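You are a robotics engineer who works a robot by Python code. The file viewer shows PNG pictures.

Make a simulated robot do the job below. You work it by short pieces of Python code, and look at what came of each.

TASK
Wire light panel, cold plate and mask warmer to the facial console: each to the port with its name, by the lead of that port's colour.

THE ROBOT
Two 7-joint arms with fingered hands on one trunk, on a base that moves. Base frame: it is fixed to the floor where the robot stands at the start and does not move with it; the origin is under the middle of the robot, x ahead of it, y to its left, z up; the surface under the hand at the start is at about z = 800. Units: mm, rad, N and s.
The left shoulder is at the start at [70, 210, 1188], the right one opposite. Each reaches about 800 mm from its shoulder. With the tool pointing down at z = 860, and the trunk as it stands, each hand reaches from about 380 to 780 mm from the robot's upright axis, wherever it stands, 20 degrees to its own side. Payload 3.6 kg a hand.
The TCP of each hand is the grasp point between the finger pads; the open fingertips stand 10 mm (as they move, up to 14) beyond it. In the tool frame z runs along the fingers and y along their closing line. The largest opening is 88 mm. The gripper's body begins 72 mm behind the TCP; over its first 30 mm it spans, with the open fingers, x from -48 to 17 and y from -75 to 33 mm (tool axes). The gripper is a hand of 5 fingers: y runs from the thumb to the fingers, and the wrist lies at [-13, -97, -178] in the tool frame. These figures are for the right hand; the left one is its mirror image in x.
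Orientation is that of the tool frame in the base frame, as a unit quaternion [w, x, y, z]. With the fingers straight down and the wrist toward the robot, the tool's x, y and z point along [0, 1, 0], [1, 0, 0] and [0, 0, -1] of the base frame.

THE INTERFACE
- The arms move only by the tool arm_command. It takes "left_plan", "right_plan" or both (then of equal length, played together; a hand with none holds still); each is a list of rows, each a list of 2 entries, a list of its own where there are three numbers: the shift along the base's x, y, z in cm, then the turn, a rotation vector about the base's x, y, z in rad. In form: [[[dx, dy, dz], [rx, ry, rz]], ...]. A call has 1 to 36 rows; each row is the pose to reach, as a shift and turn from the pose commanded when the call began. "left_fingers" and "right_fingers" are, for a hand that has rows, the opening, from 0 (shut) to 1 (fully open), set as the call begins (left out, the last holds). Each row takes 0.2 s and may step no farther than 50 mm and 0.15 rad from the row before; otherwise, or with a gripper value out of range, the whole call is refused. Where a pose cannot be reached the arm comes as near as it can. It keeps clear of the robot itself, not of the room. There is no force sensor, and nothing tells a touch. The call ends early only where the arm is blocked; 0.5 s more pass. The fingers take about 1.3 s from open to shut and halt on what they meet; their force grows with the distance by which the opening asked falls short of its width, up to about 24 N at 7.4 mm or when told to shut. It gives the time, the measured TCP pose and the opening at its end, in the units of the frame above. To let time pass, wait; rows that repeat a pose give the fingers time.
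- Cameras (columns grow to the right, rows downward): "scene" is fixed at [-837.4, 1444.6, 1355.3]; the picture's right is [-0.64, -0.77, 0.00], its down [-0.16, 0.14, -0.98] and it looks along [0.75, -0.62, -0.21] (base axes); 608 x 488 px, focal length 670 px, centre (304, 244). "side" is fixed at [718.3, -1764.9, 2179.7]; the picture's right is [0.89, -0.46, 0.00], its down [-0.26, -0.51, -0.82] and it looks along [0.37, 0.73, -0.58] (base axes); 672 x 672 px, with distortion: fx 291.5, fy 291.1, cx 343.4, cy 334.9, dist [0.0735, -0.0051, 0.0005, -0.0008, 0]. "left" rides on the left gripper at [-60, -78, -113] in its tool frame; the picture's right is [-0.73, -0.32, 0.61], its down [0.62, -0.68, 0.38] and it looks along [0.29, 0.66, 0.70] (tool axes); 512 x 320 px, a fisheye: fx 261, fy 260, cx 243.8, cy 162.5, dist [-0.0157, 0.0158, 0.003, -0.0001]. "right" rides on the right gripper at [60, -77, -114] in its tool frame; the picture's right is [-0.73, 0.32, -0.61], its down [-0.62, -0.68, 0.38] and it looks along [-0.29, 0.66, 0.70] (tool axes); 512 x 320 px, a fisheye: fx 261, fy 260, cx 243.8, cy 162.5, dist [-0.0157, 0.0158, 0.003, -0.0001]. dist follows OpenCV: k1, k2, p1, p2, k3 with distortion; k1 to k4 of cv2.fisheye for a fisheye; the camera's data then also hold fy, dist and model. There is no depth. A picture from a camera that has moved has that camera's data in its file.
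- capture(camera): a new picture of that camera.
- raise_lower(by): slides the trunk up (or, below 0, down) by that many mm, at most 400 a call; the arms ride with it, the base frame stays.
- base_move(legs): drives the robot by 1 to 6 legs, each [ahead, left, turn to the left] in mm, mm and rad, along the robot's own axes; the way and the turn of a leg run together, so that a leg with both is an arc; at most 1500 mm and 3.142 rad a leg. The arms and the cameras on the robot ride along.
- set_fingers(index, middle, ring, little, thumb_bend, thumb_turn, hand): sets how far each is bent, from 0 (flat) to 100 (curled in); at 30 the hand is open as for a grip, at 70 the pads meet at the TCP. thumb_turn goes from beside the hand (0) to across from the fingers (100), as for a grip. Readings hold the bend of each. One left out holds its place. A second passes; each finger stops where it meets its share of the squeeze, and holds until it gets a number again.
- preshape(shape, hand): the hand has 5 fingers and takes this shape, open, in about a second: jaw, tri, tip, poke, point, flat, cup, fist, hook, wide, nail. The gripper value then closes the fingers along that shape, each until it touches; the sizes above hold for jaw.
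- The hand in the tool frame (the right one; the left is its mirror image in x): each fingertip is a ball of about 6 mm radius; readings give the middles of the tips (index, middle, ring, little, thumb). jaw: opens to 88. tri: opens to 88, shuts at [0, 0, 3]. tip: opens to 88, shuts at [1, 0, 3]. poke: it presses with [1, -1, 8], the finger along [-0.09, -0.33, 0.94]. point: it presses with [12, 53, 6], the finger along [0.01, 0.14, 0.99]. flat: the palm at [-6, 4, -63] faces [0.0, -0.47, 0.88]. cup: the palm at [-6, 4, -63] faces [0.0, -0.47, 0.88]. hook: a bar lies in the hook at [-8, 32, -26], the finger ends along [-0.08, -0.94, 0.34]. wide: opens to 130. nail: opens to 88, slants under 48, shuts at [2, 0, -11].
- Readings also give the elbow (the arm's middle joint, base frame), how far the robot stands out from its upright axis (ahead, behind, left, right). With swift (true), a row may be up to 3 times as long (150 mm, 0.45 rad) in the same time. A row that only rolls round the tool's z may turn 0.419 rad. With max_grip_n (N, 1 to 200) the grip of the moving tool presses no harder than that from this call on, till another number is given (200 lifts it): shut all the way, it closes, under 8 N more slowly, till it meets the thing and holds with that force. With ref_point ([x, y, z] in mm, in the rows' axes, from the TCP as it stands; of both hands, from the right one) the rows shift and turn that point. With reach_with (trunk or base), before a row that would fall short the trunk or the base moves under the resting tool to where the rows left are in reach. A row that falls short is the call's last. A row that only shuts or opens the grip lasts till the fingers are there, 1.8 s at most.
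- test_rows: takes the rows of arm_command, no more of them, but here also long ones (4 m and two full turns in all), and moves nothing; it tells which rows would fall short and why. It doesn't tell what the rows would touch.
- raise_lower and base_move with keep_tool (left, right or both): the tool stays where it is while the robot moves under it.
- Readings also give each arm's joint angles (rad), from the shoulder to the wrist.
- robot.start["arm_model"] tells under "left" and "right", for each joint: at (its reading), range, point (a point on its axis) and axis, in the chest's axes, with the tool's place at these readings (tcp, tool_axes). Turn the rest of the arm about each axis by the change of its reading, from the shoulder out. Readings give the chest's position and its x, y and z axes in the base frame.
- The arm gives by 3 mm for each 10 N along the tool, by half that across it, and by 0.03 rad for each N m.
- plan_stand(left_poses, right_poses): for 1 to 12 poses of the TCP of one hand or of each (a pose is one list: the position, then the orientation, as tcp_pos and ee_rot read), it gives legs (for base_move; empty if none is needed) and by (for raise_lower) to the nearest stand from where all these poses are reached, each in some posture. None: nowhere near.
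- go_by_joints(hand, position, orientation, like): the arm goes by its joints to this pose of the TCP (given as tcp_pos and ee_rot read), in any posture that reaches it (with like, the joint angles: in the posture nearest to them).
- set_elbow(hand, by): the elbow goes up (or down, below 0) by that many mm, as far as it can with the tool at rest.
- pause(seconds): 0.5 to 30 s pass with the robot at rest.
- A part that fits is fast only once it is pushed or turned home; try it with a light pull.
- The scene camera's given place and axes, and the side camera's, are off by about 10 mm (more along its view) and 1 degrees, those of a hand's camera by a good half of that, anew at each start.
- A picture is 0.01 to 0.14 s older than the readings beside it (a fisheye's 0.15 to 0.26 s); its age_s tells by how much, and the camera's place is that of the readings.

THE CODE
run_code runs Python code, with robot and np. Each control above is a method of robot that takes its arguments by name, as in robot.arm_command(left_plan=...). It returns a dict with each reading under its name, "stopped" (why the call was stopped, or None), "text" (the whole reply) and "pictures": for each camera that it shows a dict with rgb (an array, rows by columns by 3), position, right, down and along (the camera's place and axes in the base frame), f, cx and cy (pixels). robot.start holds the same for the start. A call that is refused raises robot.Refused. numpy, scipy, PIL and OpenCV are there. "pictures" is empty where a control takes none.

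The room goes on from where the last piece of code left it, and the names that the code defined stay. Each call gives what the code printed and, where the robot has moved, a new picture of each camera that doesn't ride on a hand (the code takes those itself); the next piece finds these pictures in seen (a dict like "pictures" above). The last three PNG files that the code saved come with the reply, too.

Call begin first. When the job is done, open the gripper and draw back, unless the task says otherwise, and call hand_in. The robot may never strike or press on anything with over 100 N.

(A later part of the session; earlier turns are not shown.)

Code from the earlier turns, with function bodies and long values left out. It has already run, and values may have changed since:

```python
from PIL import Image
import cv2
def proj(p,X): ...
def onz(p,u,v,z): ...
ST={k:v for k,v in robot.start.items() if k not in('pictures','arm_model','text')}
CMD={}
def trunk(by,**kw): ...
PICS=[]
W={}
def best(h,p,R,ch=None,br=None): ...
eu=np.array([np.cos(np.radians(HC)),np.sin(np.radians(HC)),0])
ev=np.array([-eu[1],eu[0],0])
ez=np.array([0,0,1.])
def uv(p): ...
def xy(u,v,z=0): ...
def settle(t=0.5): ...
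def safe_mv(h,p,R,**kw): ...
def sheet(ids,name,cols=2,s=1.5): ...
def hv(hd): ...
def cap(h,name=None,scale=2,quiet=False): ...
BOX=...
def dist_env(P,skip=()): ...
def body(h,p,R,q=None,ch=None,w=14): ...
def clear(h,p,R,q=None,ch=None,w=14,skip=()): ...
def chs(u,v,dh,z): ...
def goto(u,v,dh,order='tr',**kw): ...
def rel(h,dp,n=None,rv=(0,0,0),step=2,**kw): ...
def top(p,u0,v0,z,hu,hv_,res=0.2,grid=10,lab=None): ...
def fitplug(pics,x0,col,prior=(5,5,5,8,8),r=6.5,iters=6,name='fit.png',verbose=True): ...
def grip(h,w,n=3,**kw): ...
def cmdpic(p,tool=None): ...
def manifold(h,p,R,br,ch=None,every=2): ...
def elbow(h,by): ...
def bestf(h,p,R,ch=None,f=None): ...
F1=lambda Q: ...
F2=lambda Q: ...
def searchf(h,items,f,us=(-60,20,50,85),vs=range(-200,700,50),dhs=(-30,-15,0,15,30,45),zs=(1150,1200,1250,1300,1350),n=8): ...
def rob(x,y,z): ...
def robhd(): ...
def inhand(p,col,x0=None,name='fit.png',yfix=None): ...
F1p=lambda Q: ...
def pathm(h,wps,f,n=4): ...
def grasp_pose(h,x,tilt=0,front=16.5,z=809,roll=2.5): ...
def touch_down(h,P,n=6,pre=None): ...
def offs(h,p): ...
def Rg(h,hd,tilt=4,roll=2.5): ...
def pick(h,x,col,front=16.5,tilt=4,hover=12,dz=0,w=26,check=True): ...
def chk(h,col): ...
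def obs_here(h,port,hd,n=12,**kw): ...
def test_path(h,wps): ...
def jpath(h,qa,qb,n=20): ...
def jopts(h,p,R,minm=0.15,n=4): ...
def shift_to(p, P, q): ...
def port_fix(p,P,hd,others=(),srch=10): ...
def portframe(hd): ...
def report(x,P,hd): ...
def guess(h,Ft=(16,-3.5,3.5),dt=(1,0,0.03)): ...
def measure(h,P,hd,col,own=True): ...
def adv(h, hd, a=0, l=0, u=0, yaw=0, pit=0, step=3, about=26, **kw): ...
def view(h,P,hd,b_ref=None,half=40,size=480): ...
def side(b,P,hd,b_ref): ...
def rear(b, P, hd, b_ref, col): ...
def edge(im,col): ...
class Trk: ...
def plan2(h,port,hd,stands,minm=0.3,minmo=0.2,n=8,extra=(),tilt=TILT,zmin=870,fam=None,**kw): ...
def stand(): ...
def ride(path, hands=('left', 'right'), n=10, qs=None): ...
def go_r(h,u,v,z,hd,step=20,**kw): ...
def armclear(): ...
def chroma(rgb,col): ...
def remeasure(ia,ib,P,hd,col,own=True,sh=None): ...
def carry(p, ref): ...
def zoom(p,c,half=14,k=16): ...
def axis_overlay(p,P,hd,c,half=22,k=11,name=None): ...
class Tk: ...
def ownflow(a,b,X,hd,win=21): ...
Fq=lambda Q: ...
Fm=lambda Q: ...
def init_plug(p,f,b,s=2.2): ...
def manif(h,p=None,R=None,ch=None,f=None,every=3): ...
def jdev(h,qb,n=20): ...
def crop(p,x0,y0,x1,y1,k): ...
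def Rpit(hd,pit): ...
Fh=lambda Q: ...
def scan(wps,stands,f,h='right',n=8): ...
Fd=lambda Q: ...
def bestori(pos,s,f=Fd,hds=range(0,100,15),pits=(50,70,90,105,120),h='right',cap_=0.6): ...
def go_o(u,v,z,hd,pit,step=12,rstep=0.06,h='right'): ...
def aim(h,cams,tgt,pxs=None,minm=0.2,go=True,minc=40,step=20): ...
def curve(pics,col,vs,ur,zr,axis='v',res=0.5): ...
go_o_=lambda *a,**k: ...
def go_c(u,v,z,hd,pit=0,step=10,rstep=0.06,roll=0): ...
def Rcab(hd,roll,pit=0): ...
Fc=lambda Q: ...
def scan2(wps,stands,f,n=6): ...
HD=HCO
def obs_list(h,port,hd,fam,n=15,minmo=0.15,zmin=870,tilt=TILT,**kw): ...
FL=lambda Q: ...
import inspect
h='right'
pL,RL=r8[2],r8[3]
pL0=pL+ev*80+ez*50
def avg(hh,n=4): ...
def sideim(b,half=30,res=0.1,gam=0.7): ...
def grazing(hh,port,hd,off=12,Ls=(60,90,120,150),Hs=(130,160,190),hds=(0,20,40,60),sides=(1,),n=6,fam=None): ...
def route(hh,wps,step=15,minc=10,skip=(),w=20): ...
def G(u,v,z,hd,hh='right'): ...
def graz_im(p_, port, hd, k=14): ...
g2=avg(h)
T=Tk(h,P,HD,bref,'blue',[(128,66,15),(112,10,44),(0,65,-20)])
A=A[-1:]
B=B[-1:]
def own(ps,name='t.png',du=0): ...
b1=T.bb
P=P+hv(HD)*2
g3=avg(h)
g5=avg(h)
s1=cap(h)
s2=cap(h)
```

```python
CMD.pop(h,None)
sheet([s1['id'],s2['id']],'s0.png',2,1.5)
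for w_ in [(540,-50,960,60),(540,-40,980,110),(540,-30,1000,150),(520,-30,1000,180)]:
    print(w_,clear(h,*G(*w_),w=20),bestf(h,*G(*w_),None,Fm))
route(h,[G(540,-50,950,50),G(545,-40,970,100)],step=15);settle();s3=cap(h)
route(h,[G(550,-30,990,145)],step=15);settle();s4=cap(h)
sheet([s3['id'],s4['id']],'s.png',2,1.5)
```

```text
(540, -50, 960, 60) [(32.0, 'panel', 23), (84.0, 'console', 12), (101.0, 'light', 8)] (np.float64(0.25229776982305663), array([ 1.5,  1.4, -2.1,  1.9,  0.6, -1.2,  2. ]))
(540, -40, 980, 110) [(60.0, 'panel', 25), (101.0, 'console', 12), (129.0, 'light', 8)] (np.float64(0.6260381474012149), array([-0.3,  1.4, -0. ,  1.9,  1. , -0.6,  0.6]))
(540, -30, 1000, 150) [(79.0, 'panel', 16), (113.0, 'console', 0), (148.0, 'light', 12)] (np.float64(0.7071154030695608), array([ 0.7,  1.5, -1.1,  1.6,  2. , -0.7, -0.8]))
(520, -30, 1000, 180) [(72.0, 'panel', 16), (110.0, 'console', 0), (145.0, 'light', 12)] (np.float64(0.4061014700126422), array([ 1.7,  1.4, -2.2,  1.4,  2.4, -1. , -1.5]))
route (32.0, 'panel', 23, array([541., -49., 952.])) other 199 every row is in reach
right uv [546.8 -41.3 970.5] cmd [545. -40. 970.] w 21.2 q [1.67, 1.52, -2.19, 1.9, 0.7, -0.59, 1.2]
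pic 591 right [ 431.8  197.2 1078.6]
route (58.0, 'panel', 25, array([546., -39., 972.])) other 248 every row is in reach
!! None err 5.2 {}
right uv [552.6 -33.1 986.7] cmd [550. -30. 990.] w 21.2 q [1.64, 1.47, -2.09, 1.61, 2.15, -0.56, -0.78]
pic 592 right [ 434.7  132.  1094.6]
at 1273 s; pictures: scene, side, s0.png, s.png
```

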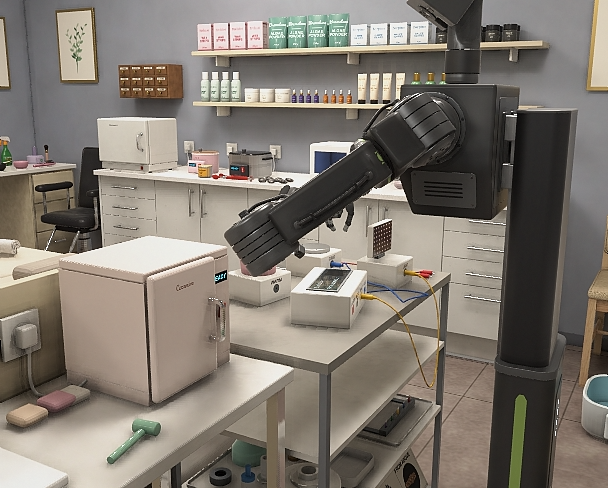

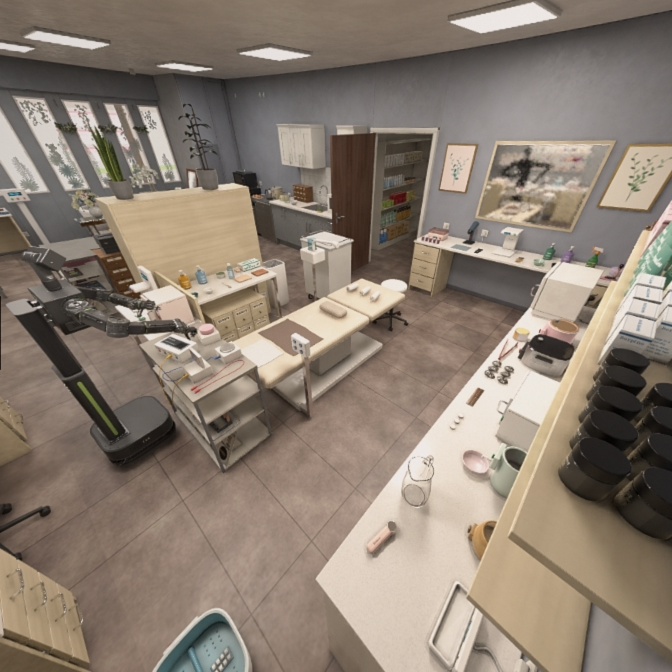

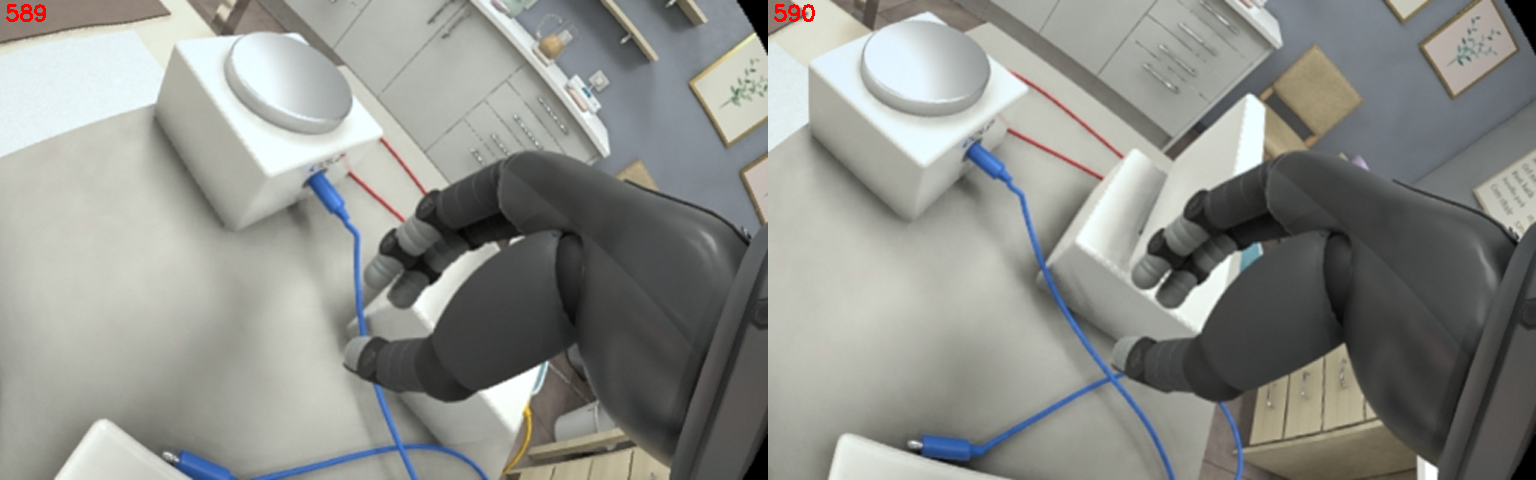

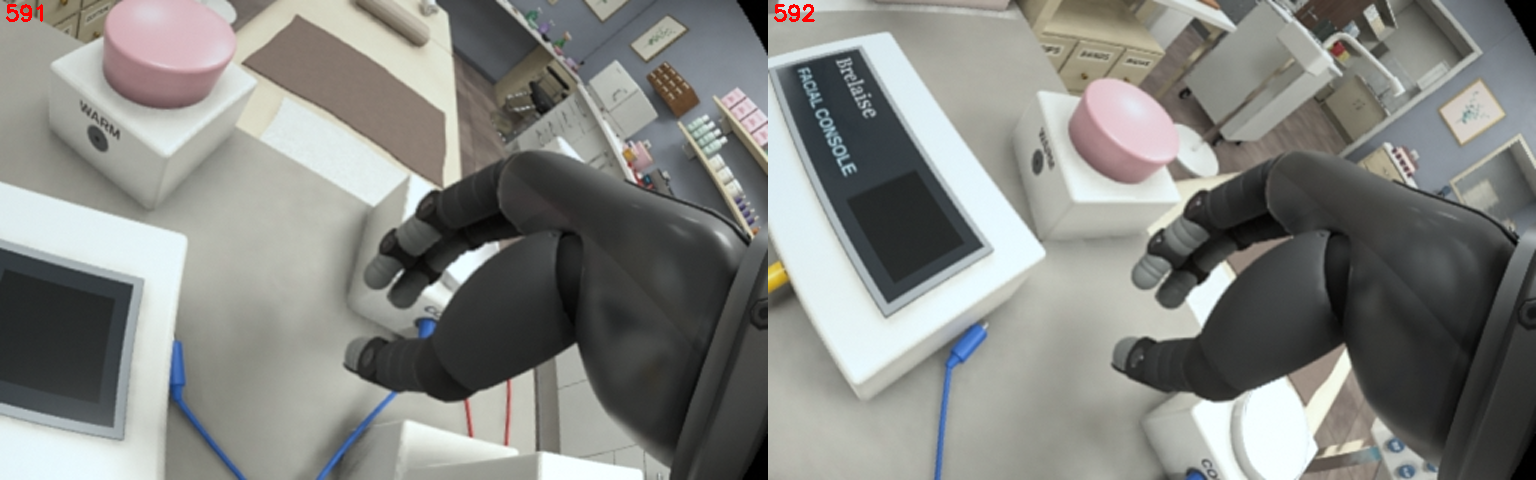

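```python
ims=[top(p_,470,-50,803,170,130,res=0.5,grid=20,lab=40) for p_ in (s2,s4,g2)]
Image.fromarray(np.hstack(ims)).save('t.png')
xB2=init_plug(s4,(214,328-0),(186,356),s=1.5) if False else None
F=onz(s2,(924-768)/1.5,445/1.5,806.5);Rr=onz(s2,(968-768)/1.5,450/1.5,806.5);print(uv(F),uv(Rr))
d=F-Rr;xB2=np.array([F[0],F[1],806.5,np.degrees(np.arctan2(d[1],d[0])),0])
xB2=fitplug([s2,s4],xB2,'blue',prior=(8,8,.01,10,.01))
```

```text
[551.6  19.9 806.5] [525.3   8.2 806.5]
plug F uv [553.3  20.7 806.5] yaw 46.1 pitch -0.0 r 7.00 n [37, 4] rms 0.12
at 1273 s; pictures: t.png, fit.png
```

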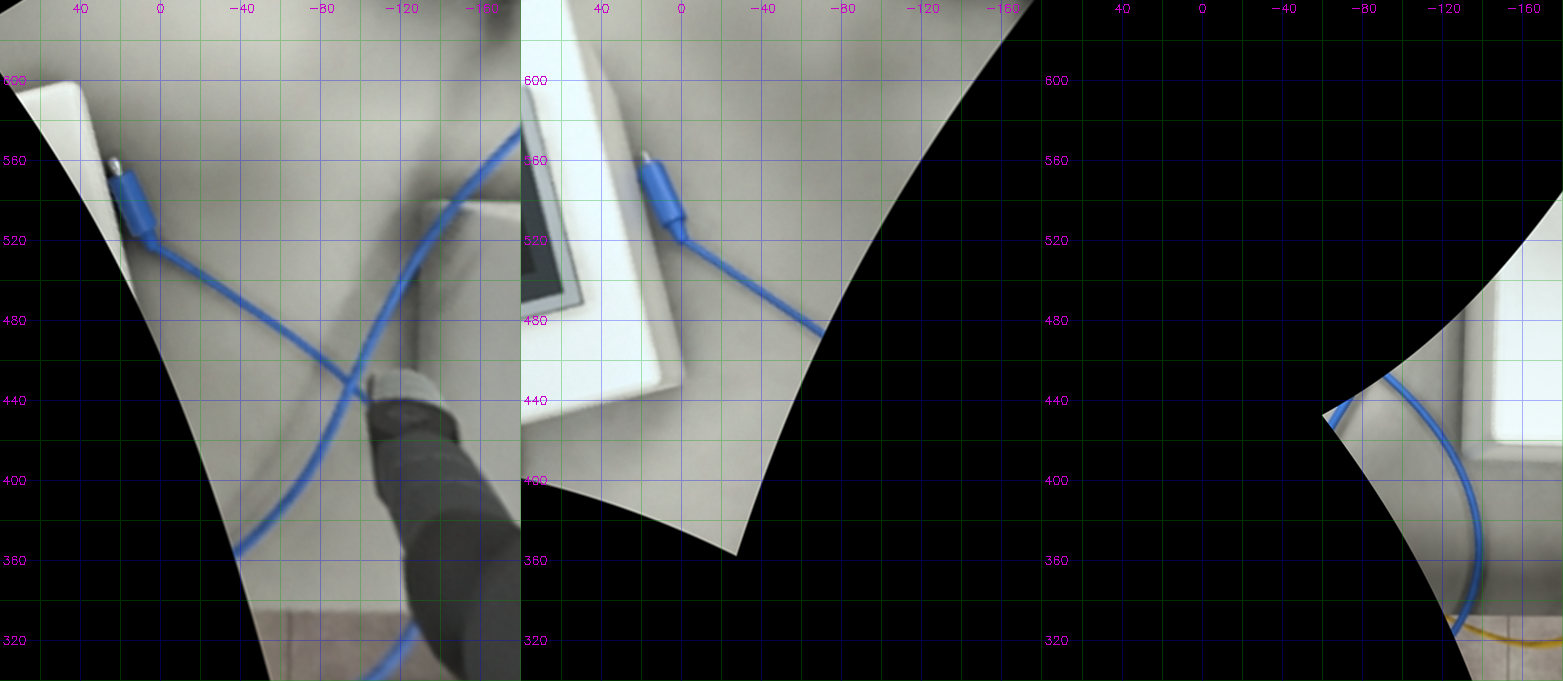

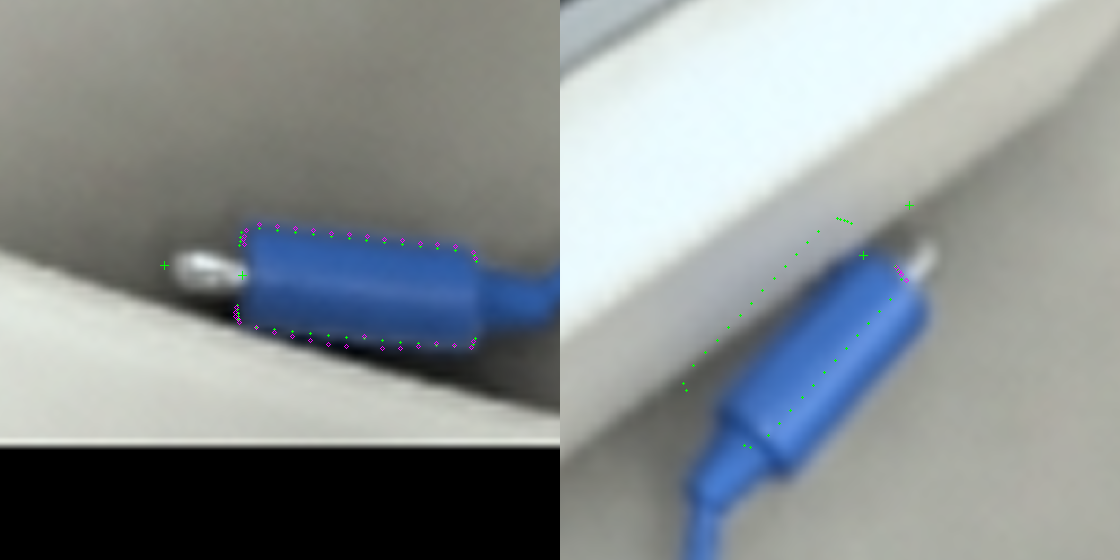

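```python
def clr(hh,p,R,w):
    P_,r_=body(hh,p,R,None,None,w);d=dist_env(P_,('table',));out={}
    for k,v in d.items():
        c=v-r_
        if k=='console':c=c.copy();c[32]+=8
        out[k]=(round(float(c.min())),int(np.argmin(c)))
    return sorted([(v[0],k,v[1]) for k,v in out.items()])[:2]
E=np.array([518,2.]);dc=np.array([445-518,-100-2.]);dc/=np.linalg.norm(dc)
for s in (15,25,35,45):
    c=E+dc*s
    for hd_ in (76,90,105,120):
        print(s,c.round(),hd_,clr(h,xy(*c,810),Rg(h,hd_),16),round(bestf(h,xy(*c,810),Rg(h,hd_),None,Fm)[0],2))
print()
for c in [(520,-20),(515,-28),(510,-35),(505,-42)]:
    print(c,[(hd_,clr(h,xy(*c,810),Rg(h,hd_),25)[0]) for hd_ in (60,76,90,105)])
for c in [(480,-60),(480,-70),(480,-80),(465,-75)]:
    print(c,[(hd_,clr(h,xy(*c,810),Rg(h,hd_),5)[0]) for hd_ in (60,76,90,105)])
```

```text
15 [509. -10.] 76 [(-12, 'console', 19), (63, 'panel', 28)] 0.52
15 [509. -10.] 90 [(-4, 'console', 19), (61, 'panel', 28)] 0.72
15 [509. -10.] 105 [(3, 'console', 16), (63, 'panel', 28)] 0.87
15 [509. -10.] 120 [(10, 'console', 16), (50, 'panel', 32)] 0.95
25 [503. -18.] 76 [(-6, 'console', 19), (54, 'panel', 28)] 0.53
25 [503. -18.] 90 [(2, 'console', 19), (53, 'panel', 28)] 0.74
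25 [503. -18.] 105 [(9, 'console', 16), (54, 'panel', 28)] 0.87
25 [503. -18.] 120 [(16, 'console', 16), (45, 'panel', 32)] 0.95
35 [498. -26.] 76 [(1, 'console', 19), (46, 'panel', 28)] 0.55
35 [498. -26.] 90 [(8, 'console', 19), (44, 'panel', 28)] 0.76
35 [498. -26.] 105 [(16, 'console', 16), (46, 'panel', 28)] 0.87
35 [498. -26.] 120 [(23, 'console', 16), (41, 'panel', 32)] 0.96
45 [492. -35.] 76 [(7, 'console', 19), (38, 'panel', 23)] 0.57
45 [492. -35.] 90 [(15, 'console', 19), (36, 'panel', 28)] 0.78
45 [492. -35.] 105 [(22, 'console', 16), (37, 'panel', 28)] 0.87
45 [492. -35.] 120 [(29, 'console', 16), (36, 'panel', 30)] 0.96

(520, -20) [(60, (-7, 'console', 19)), (76, (0, 'console', 16)), (90, (6, 'console', 16)), (105, (13, 'console', 16))]
(515, -28) [(60, (0, 'console', 31)), (76, (5, 'console', 31)), (90, (12, 'console', 16)), (105, (20, 'console', 16))]
(510, -35) [(60, (1, 'console', 31)), (76, (8, 'console', 31)), (90, (17, 'console', 31)), (105, (24, 'console', 35))]
(505, -42) [(60, (4, 'console', 31)), (76, (13, 'console', 31)), (90, (21, 'console', 35)), (105, (26, 'console', 35))]
(480, -60) [(60, (20, 'console', 31)), (76, (17, 'light', 27)), (90, (12, 'panel', 27)), (105, (12, 'panel', 28))]
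(480, -70) [(60, (11, 'light', 23)), (76, (7, 'light', 27)), (90, (3, 'panel', 23)), (105, (2, 'panel', 28))]
(480, -80) [(60, (1, 'light', 23)), (76, (-3, 'light', 27)), (90, (-5, 'panel', 23)), (105, (-8, 'panel', 28))]
(465, -75) [(60, (5, 'light', 23)), (76, (2, 'light', 27)), (90, (1, 'light', 27)), (105, (2, 'light', 27))]
at 1273 s; pictures: none, as the robot has not moved
```

```python
CMD.pop(h,None)
grip(h,16)
route(h,[G(530,-35,950,120),G(510,-32,900,95)],step=12)
route(h,[G(498,-30,835,92)],step=8,minc=5);settle();p=cap(h,'r.png',2)
Image.fromarray(top(p,505,-25,802,45,55,res=0.15)).save('t.png')
```

```text
grip 16.2 [62.0, 63.0, 95.0, 96.0, 62.0, 100.0] [7.3, 14.4, 4.2] [-7.0, 13.8, 2.9] [0.4, -13.9, 1.8]
route (33.0, 'console', 12, array([510., -32., 900.])) other 244 every row is in reach
right uv [509.  -30.3 901.1] cmd [510. -32. 900.] w 16.0 q [1.36, 1.46, -2.13, 1.92, 0.24, -0.61, 1.72]
route (12.0, 'console', 16, array([498., -30., 835.])) other 246 every row is in reach
right uv [497.  -30.  835.7] cmd [498. -30. 835.] w 16.0 q [1.14, 1.32, -2.1, 1.78, -0.03, -0.62, 2.08]
pic 593 right [388.3 202.7 942.8]
at 1280 s; pictures: scene, side, r.png, t.png
```

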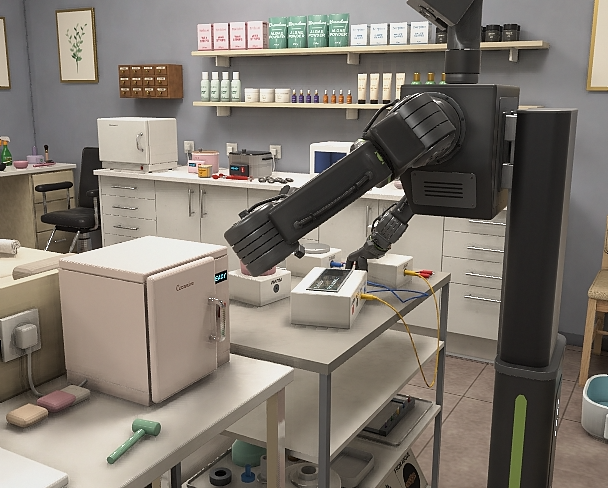

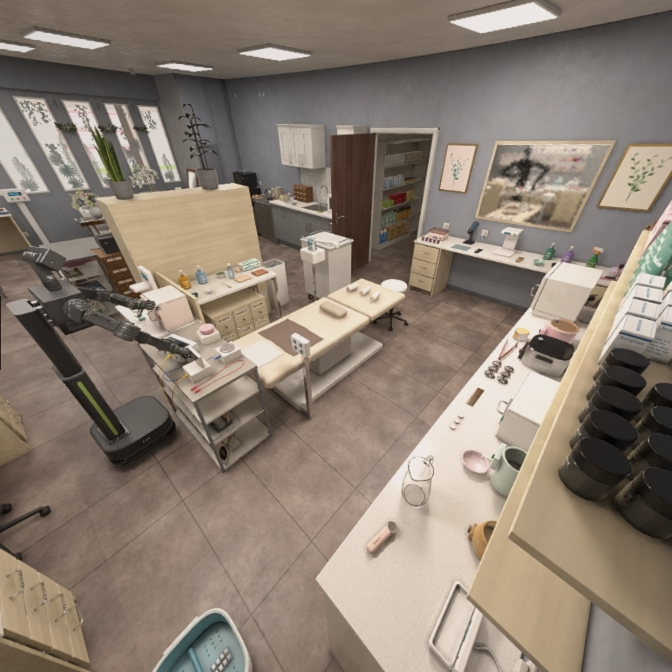

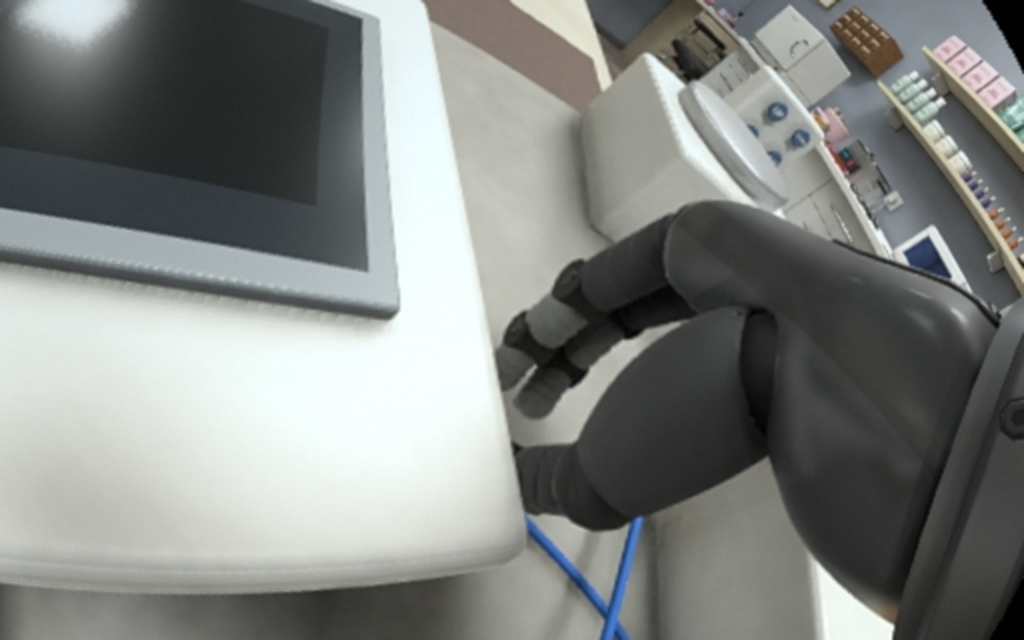

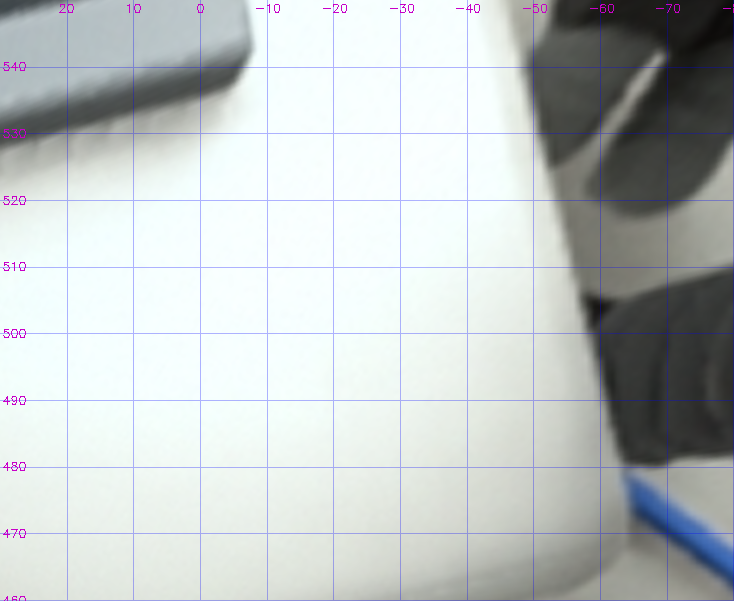

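```python
route(h,[G(499,-31,813,92)],step=4,minc=4,skip=('table',));settle()
touch_down(h,xy(470,-72,802),n=5)
z0=CMD[h][0][2]
grip(h,0,n=6,max_grip_n=8);settle();p1_=cap(h)
rel(h,eu*3-ev*18,step=3);settle();p2_=cap(h);print(ST['right_width'])
sheet([p1_['id'],p2_['id']],'s.png',2,1.5)
```

```text
route (12.0, 'console', 16, array([498., -30., 832.])) other 267 every row is in reach
right uv [497.7 -31.2 813.6] cmd [499. -31. 813.] w 16.0 q [1.06, 1.26, -2.07, 1.7, -0.1, -0.6, 2.16]
 cmd z 812.0 read 813.6 moved 1.65 (1.84, -0.29)
 cmd z 811.0 read 812.0 moved 2.57 (2.45, -2.11)
 cmd z 810.0 read 812.2 moved -1.49 (-1.09, 2.61)
grip 0.0 [70.0, 72.0, 100.0, 100.0, 70.0, 100.0] [8.8, 1.1, 2.7] [-7.2, -3.2, 2.8] [1.3, 2.8, 1.6]
pic 598 right [388.5 203.2 918.4]
pic 599 right [397.  188.  918.9]
0.0
at 1291 s; pictures: scene, side, s.png
```

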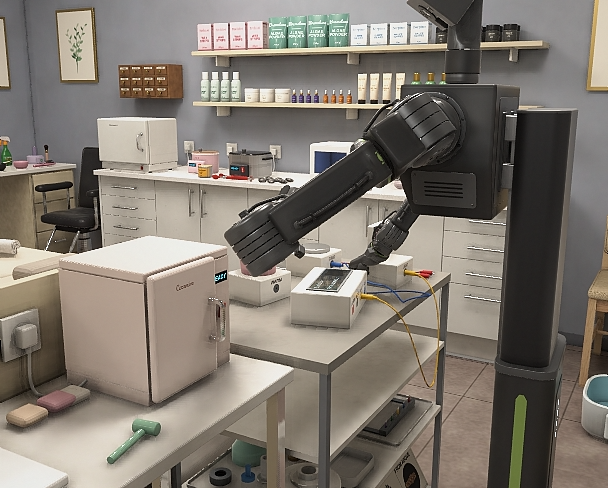

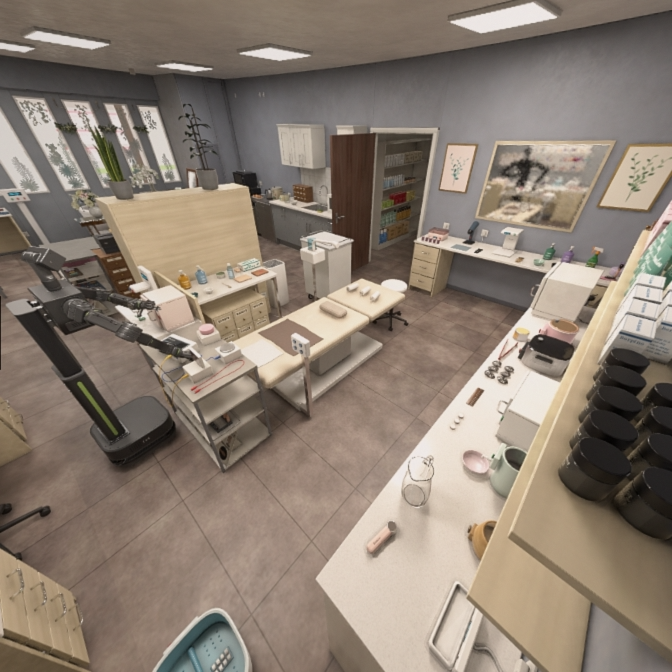

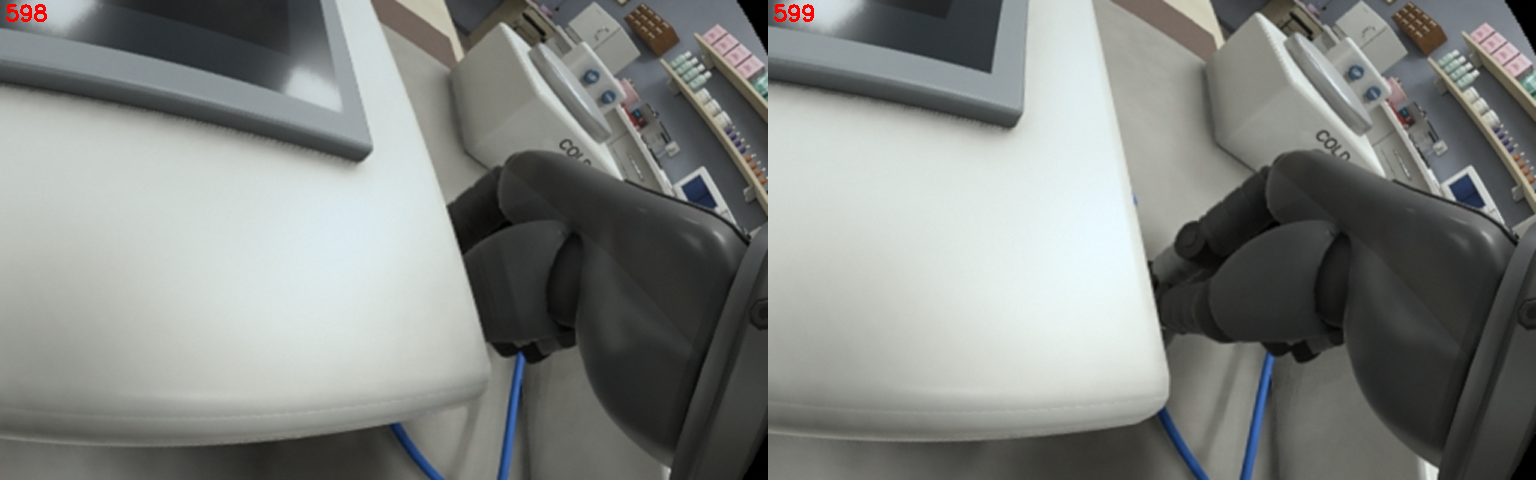

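```python
print(uv(onz(p2_,(1135-768)/1.5,200/1.5,806)),uv(p2_['position']))
ims=[top(p_,480,-70,803,150,90,res=0.4,grid=20,lab=40) for p_ in (PICS[593],PICS[597],p1_,p2_)]
Image.fromarray(np.hstack(ims)).save('t.png')
l=cap('left','l.png',2);sc=cap('side',quiet=True);c=proj(sc,xy(500,-50,820)).astype(int)
Image.fromarray(cv2.resize(sc['rgb'][c[1]-45:c[1]+45,c[0]-55:c[0]+55],None,fx=8,fy=8,interpolation=cv2.INTER_CUBIC)).save('sd.png')
```

```text
[555.3 -44.2 806. ] [438.3  29.4 918.9]
pic 600 left [ 251.   545.4 1038.6]
at 1291 s; pictures: t.png, l.png, sd.png
```

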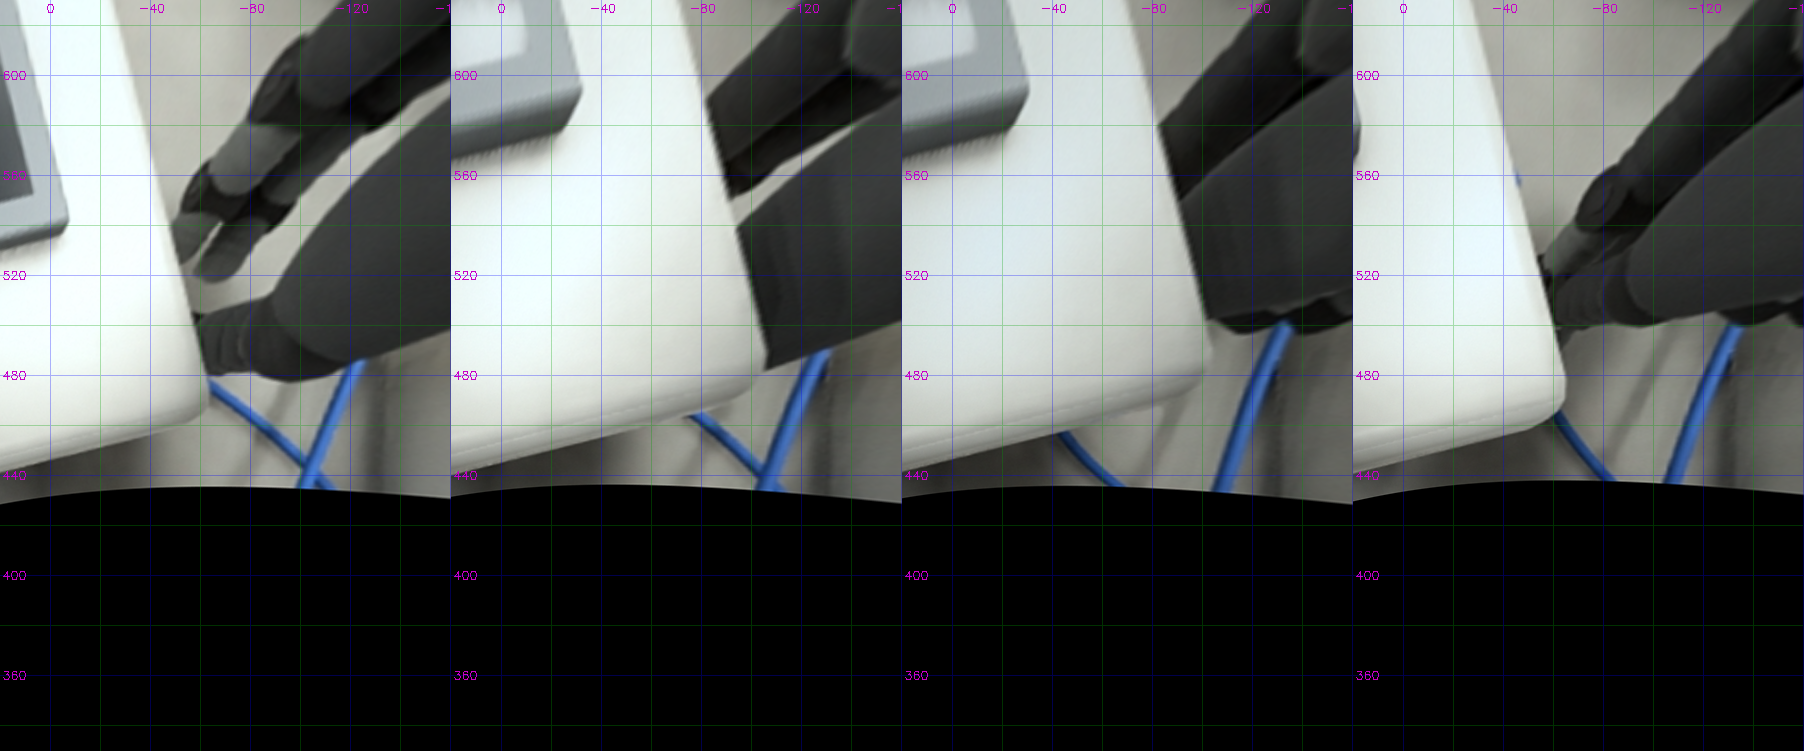

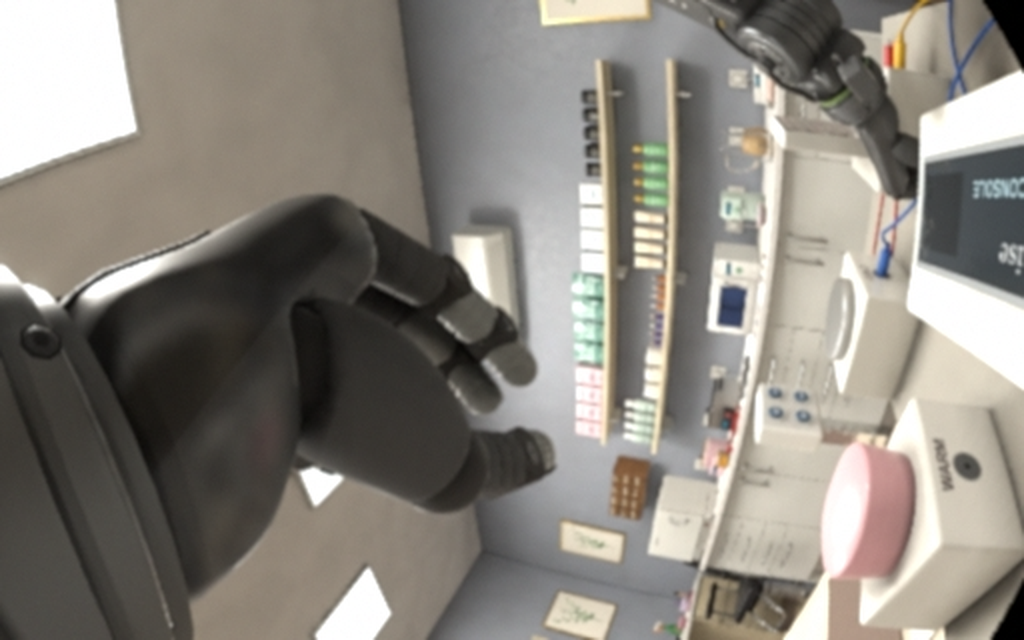

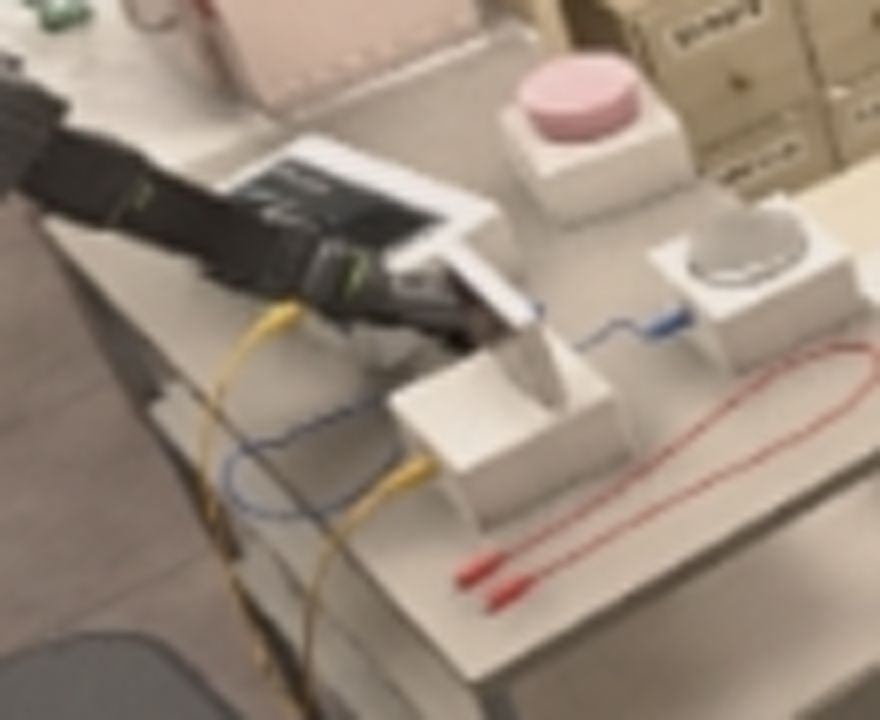

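```python
rel(h,eu*3-ev*13,step=3);settle();p1_=cap(h)
grip(h,20,n=6);settle();p2_=cap(h)
rel(h,ez*25,step=4);settle();p3_=cap(h)
sheet([p1_['id'],p2_['id'],p3_['id']],'s.png',2,1.5)
ims=[top(p_,510,-60,805,90,70,res=0.3,grid=10,lab=20) for p_ in (p1_,p2_,p3_)]
Image.fromarray(np.hstack(ims)).save('t.png')
```

```text
pic 602 right [407.1 178.1 918.9]
grip 19.6 [60.0, 61.0, 95.0, 96.0, 61.0, 100.0] [6.2, 16.3, 4.2] [-6.5, 15.8, 3.1] [-0.1, -17.4, 2.2]
pic 603 right [407.6 178.  918.6]
pic 604 right [405.1 176.4 943. ]
at 1298 s; pictures: scene, side, s.png, t.png
```

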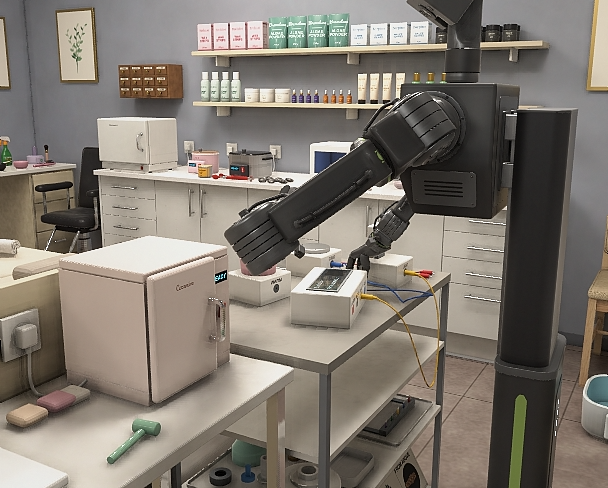

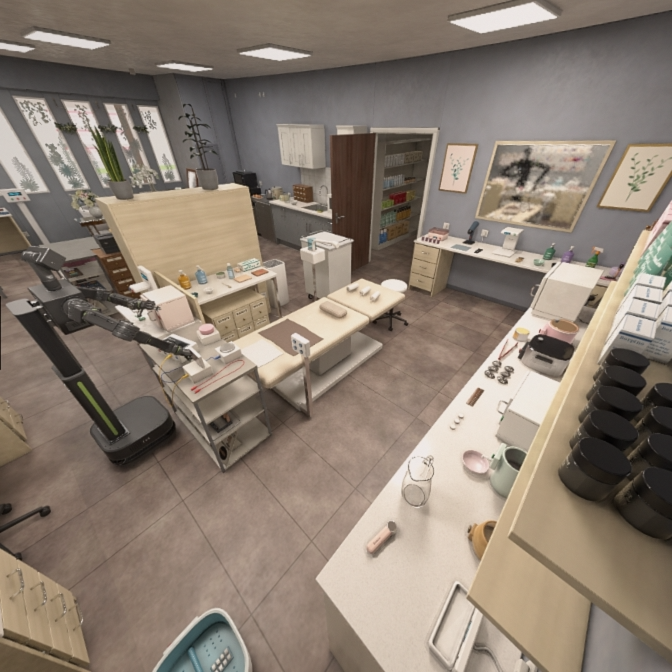

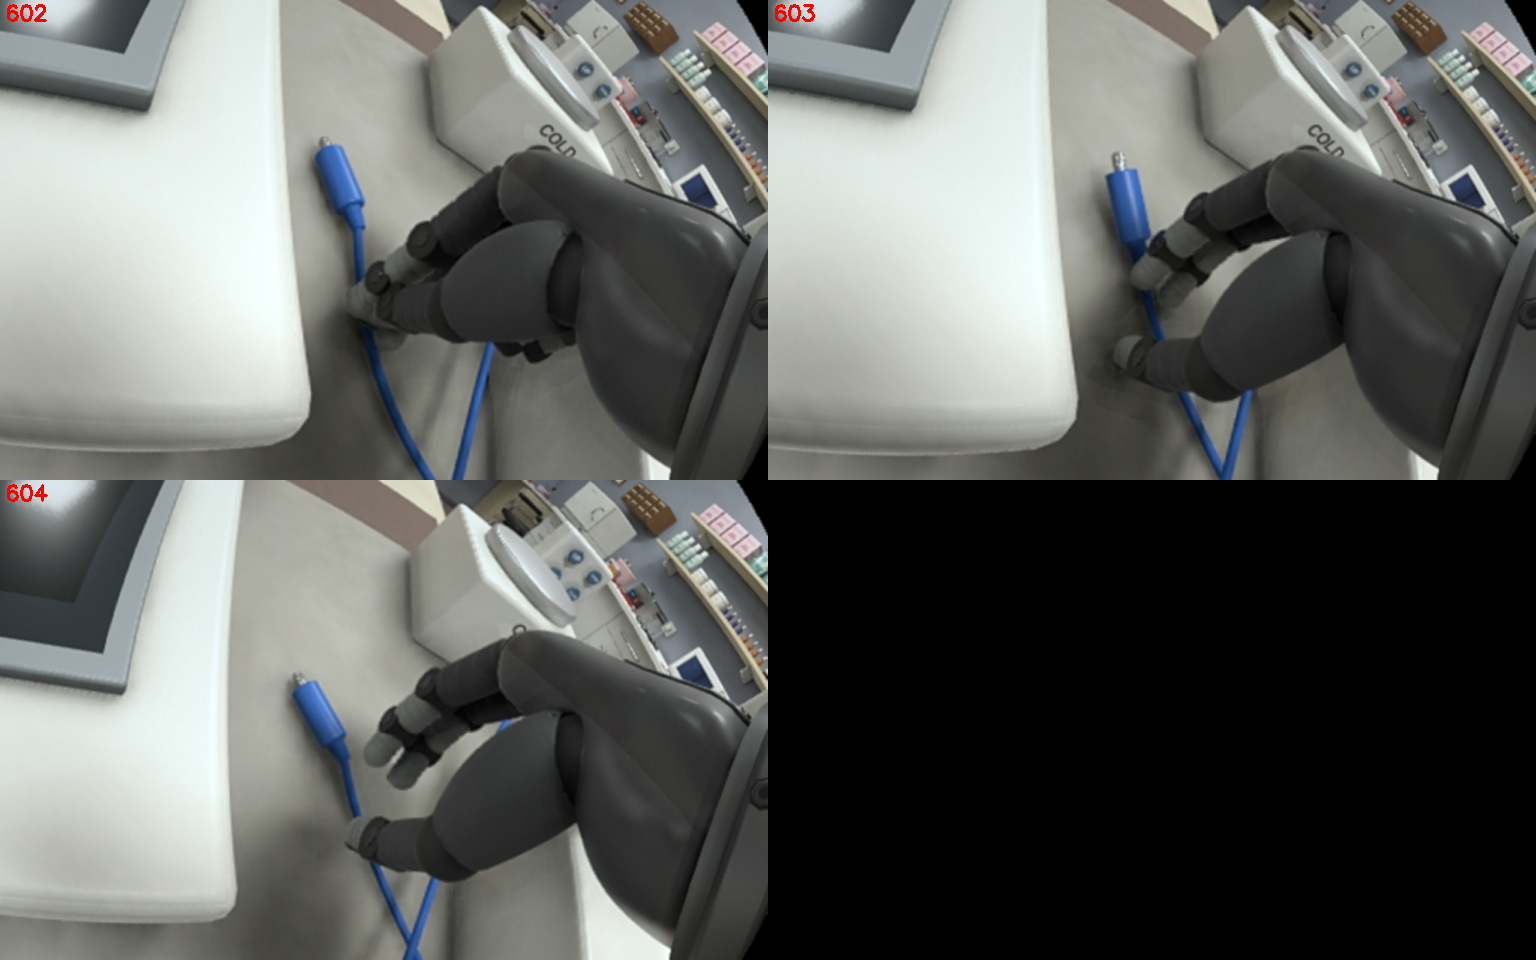

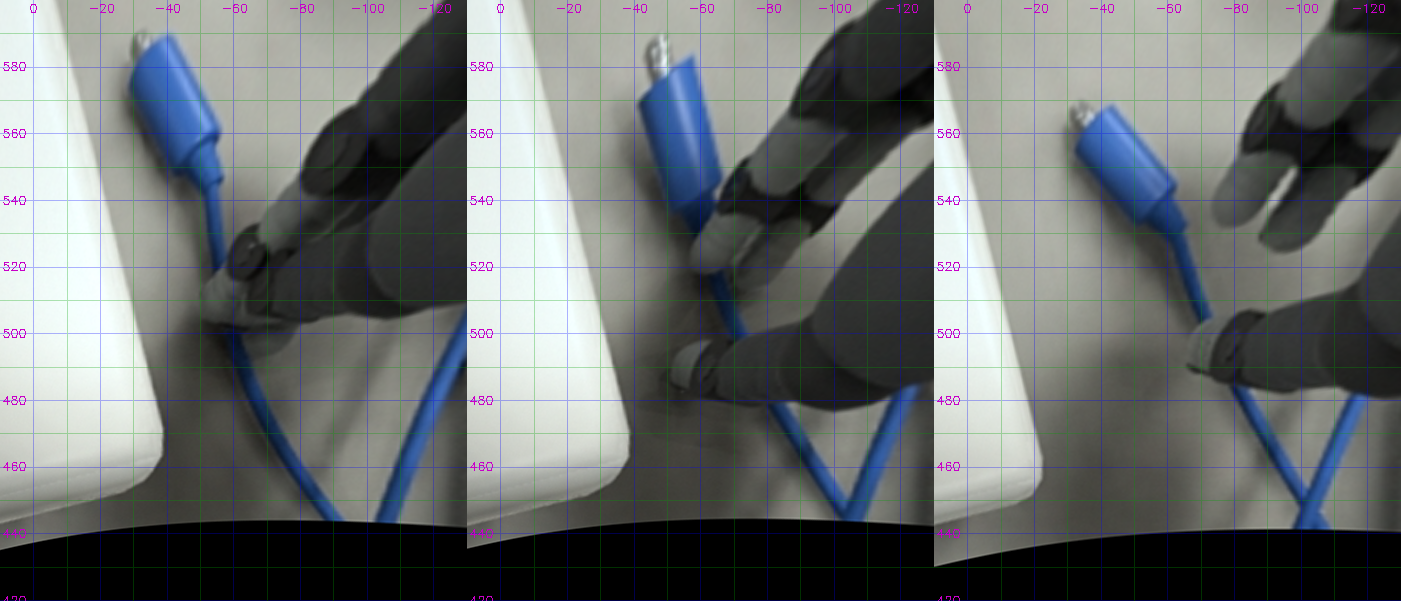

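```python
xB2=fitplug([p3_],init_plug(p3_,(303,205),(333,255),s=1.5),'blue',prior=(8,8,.01,10,.01))
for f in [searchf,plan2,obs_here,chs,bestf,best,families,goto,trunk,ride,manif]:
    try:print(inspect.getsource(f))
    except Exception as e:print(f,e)
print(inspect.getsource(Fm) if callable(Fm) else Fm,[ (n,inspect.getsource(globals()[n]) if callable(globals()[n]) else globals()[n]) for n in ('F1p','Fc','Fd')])
```

```text
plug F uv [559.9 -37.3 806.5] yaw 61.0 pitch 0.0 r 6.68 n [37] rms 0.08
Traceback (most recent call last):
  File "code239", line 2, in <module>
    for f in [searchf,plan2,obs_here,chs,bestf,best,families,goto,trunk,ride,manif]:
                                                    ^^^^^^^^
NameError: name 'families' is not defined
at 1298 s; pictures: fit.png
```

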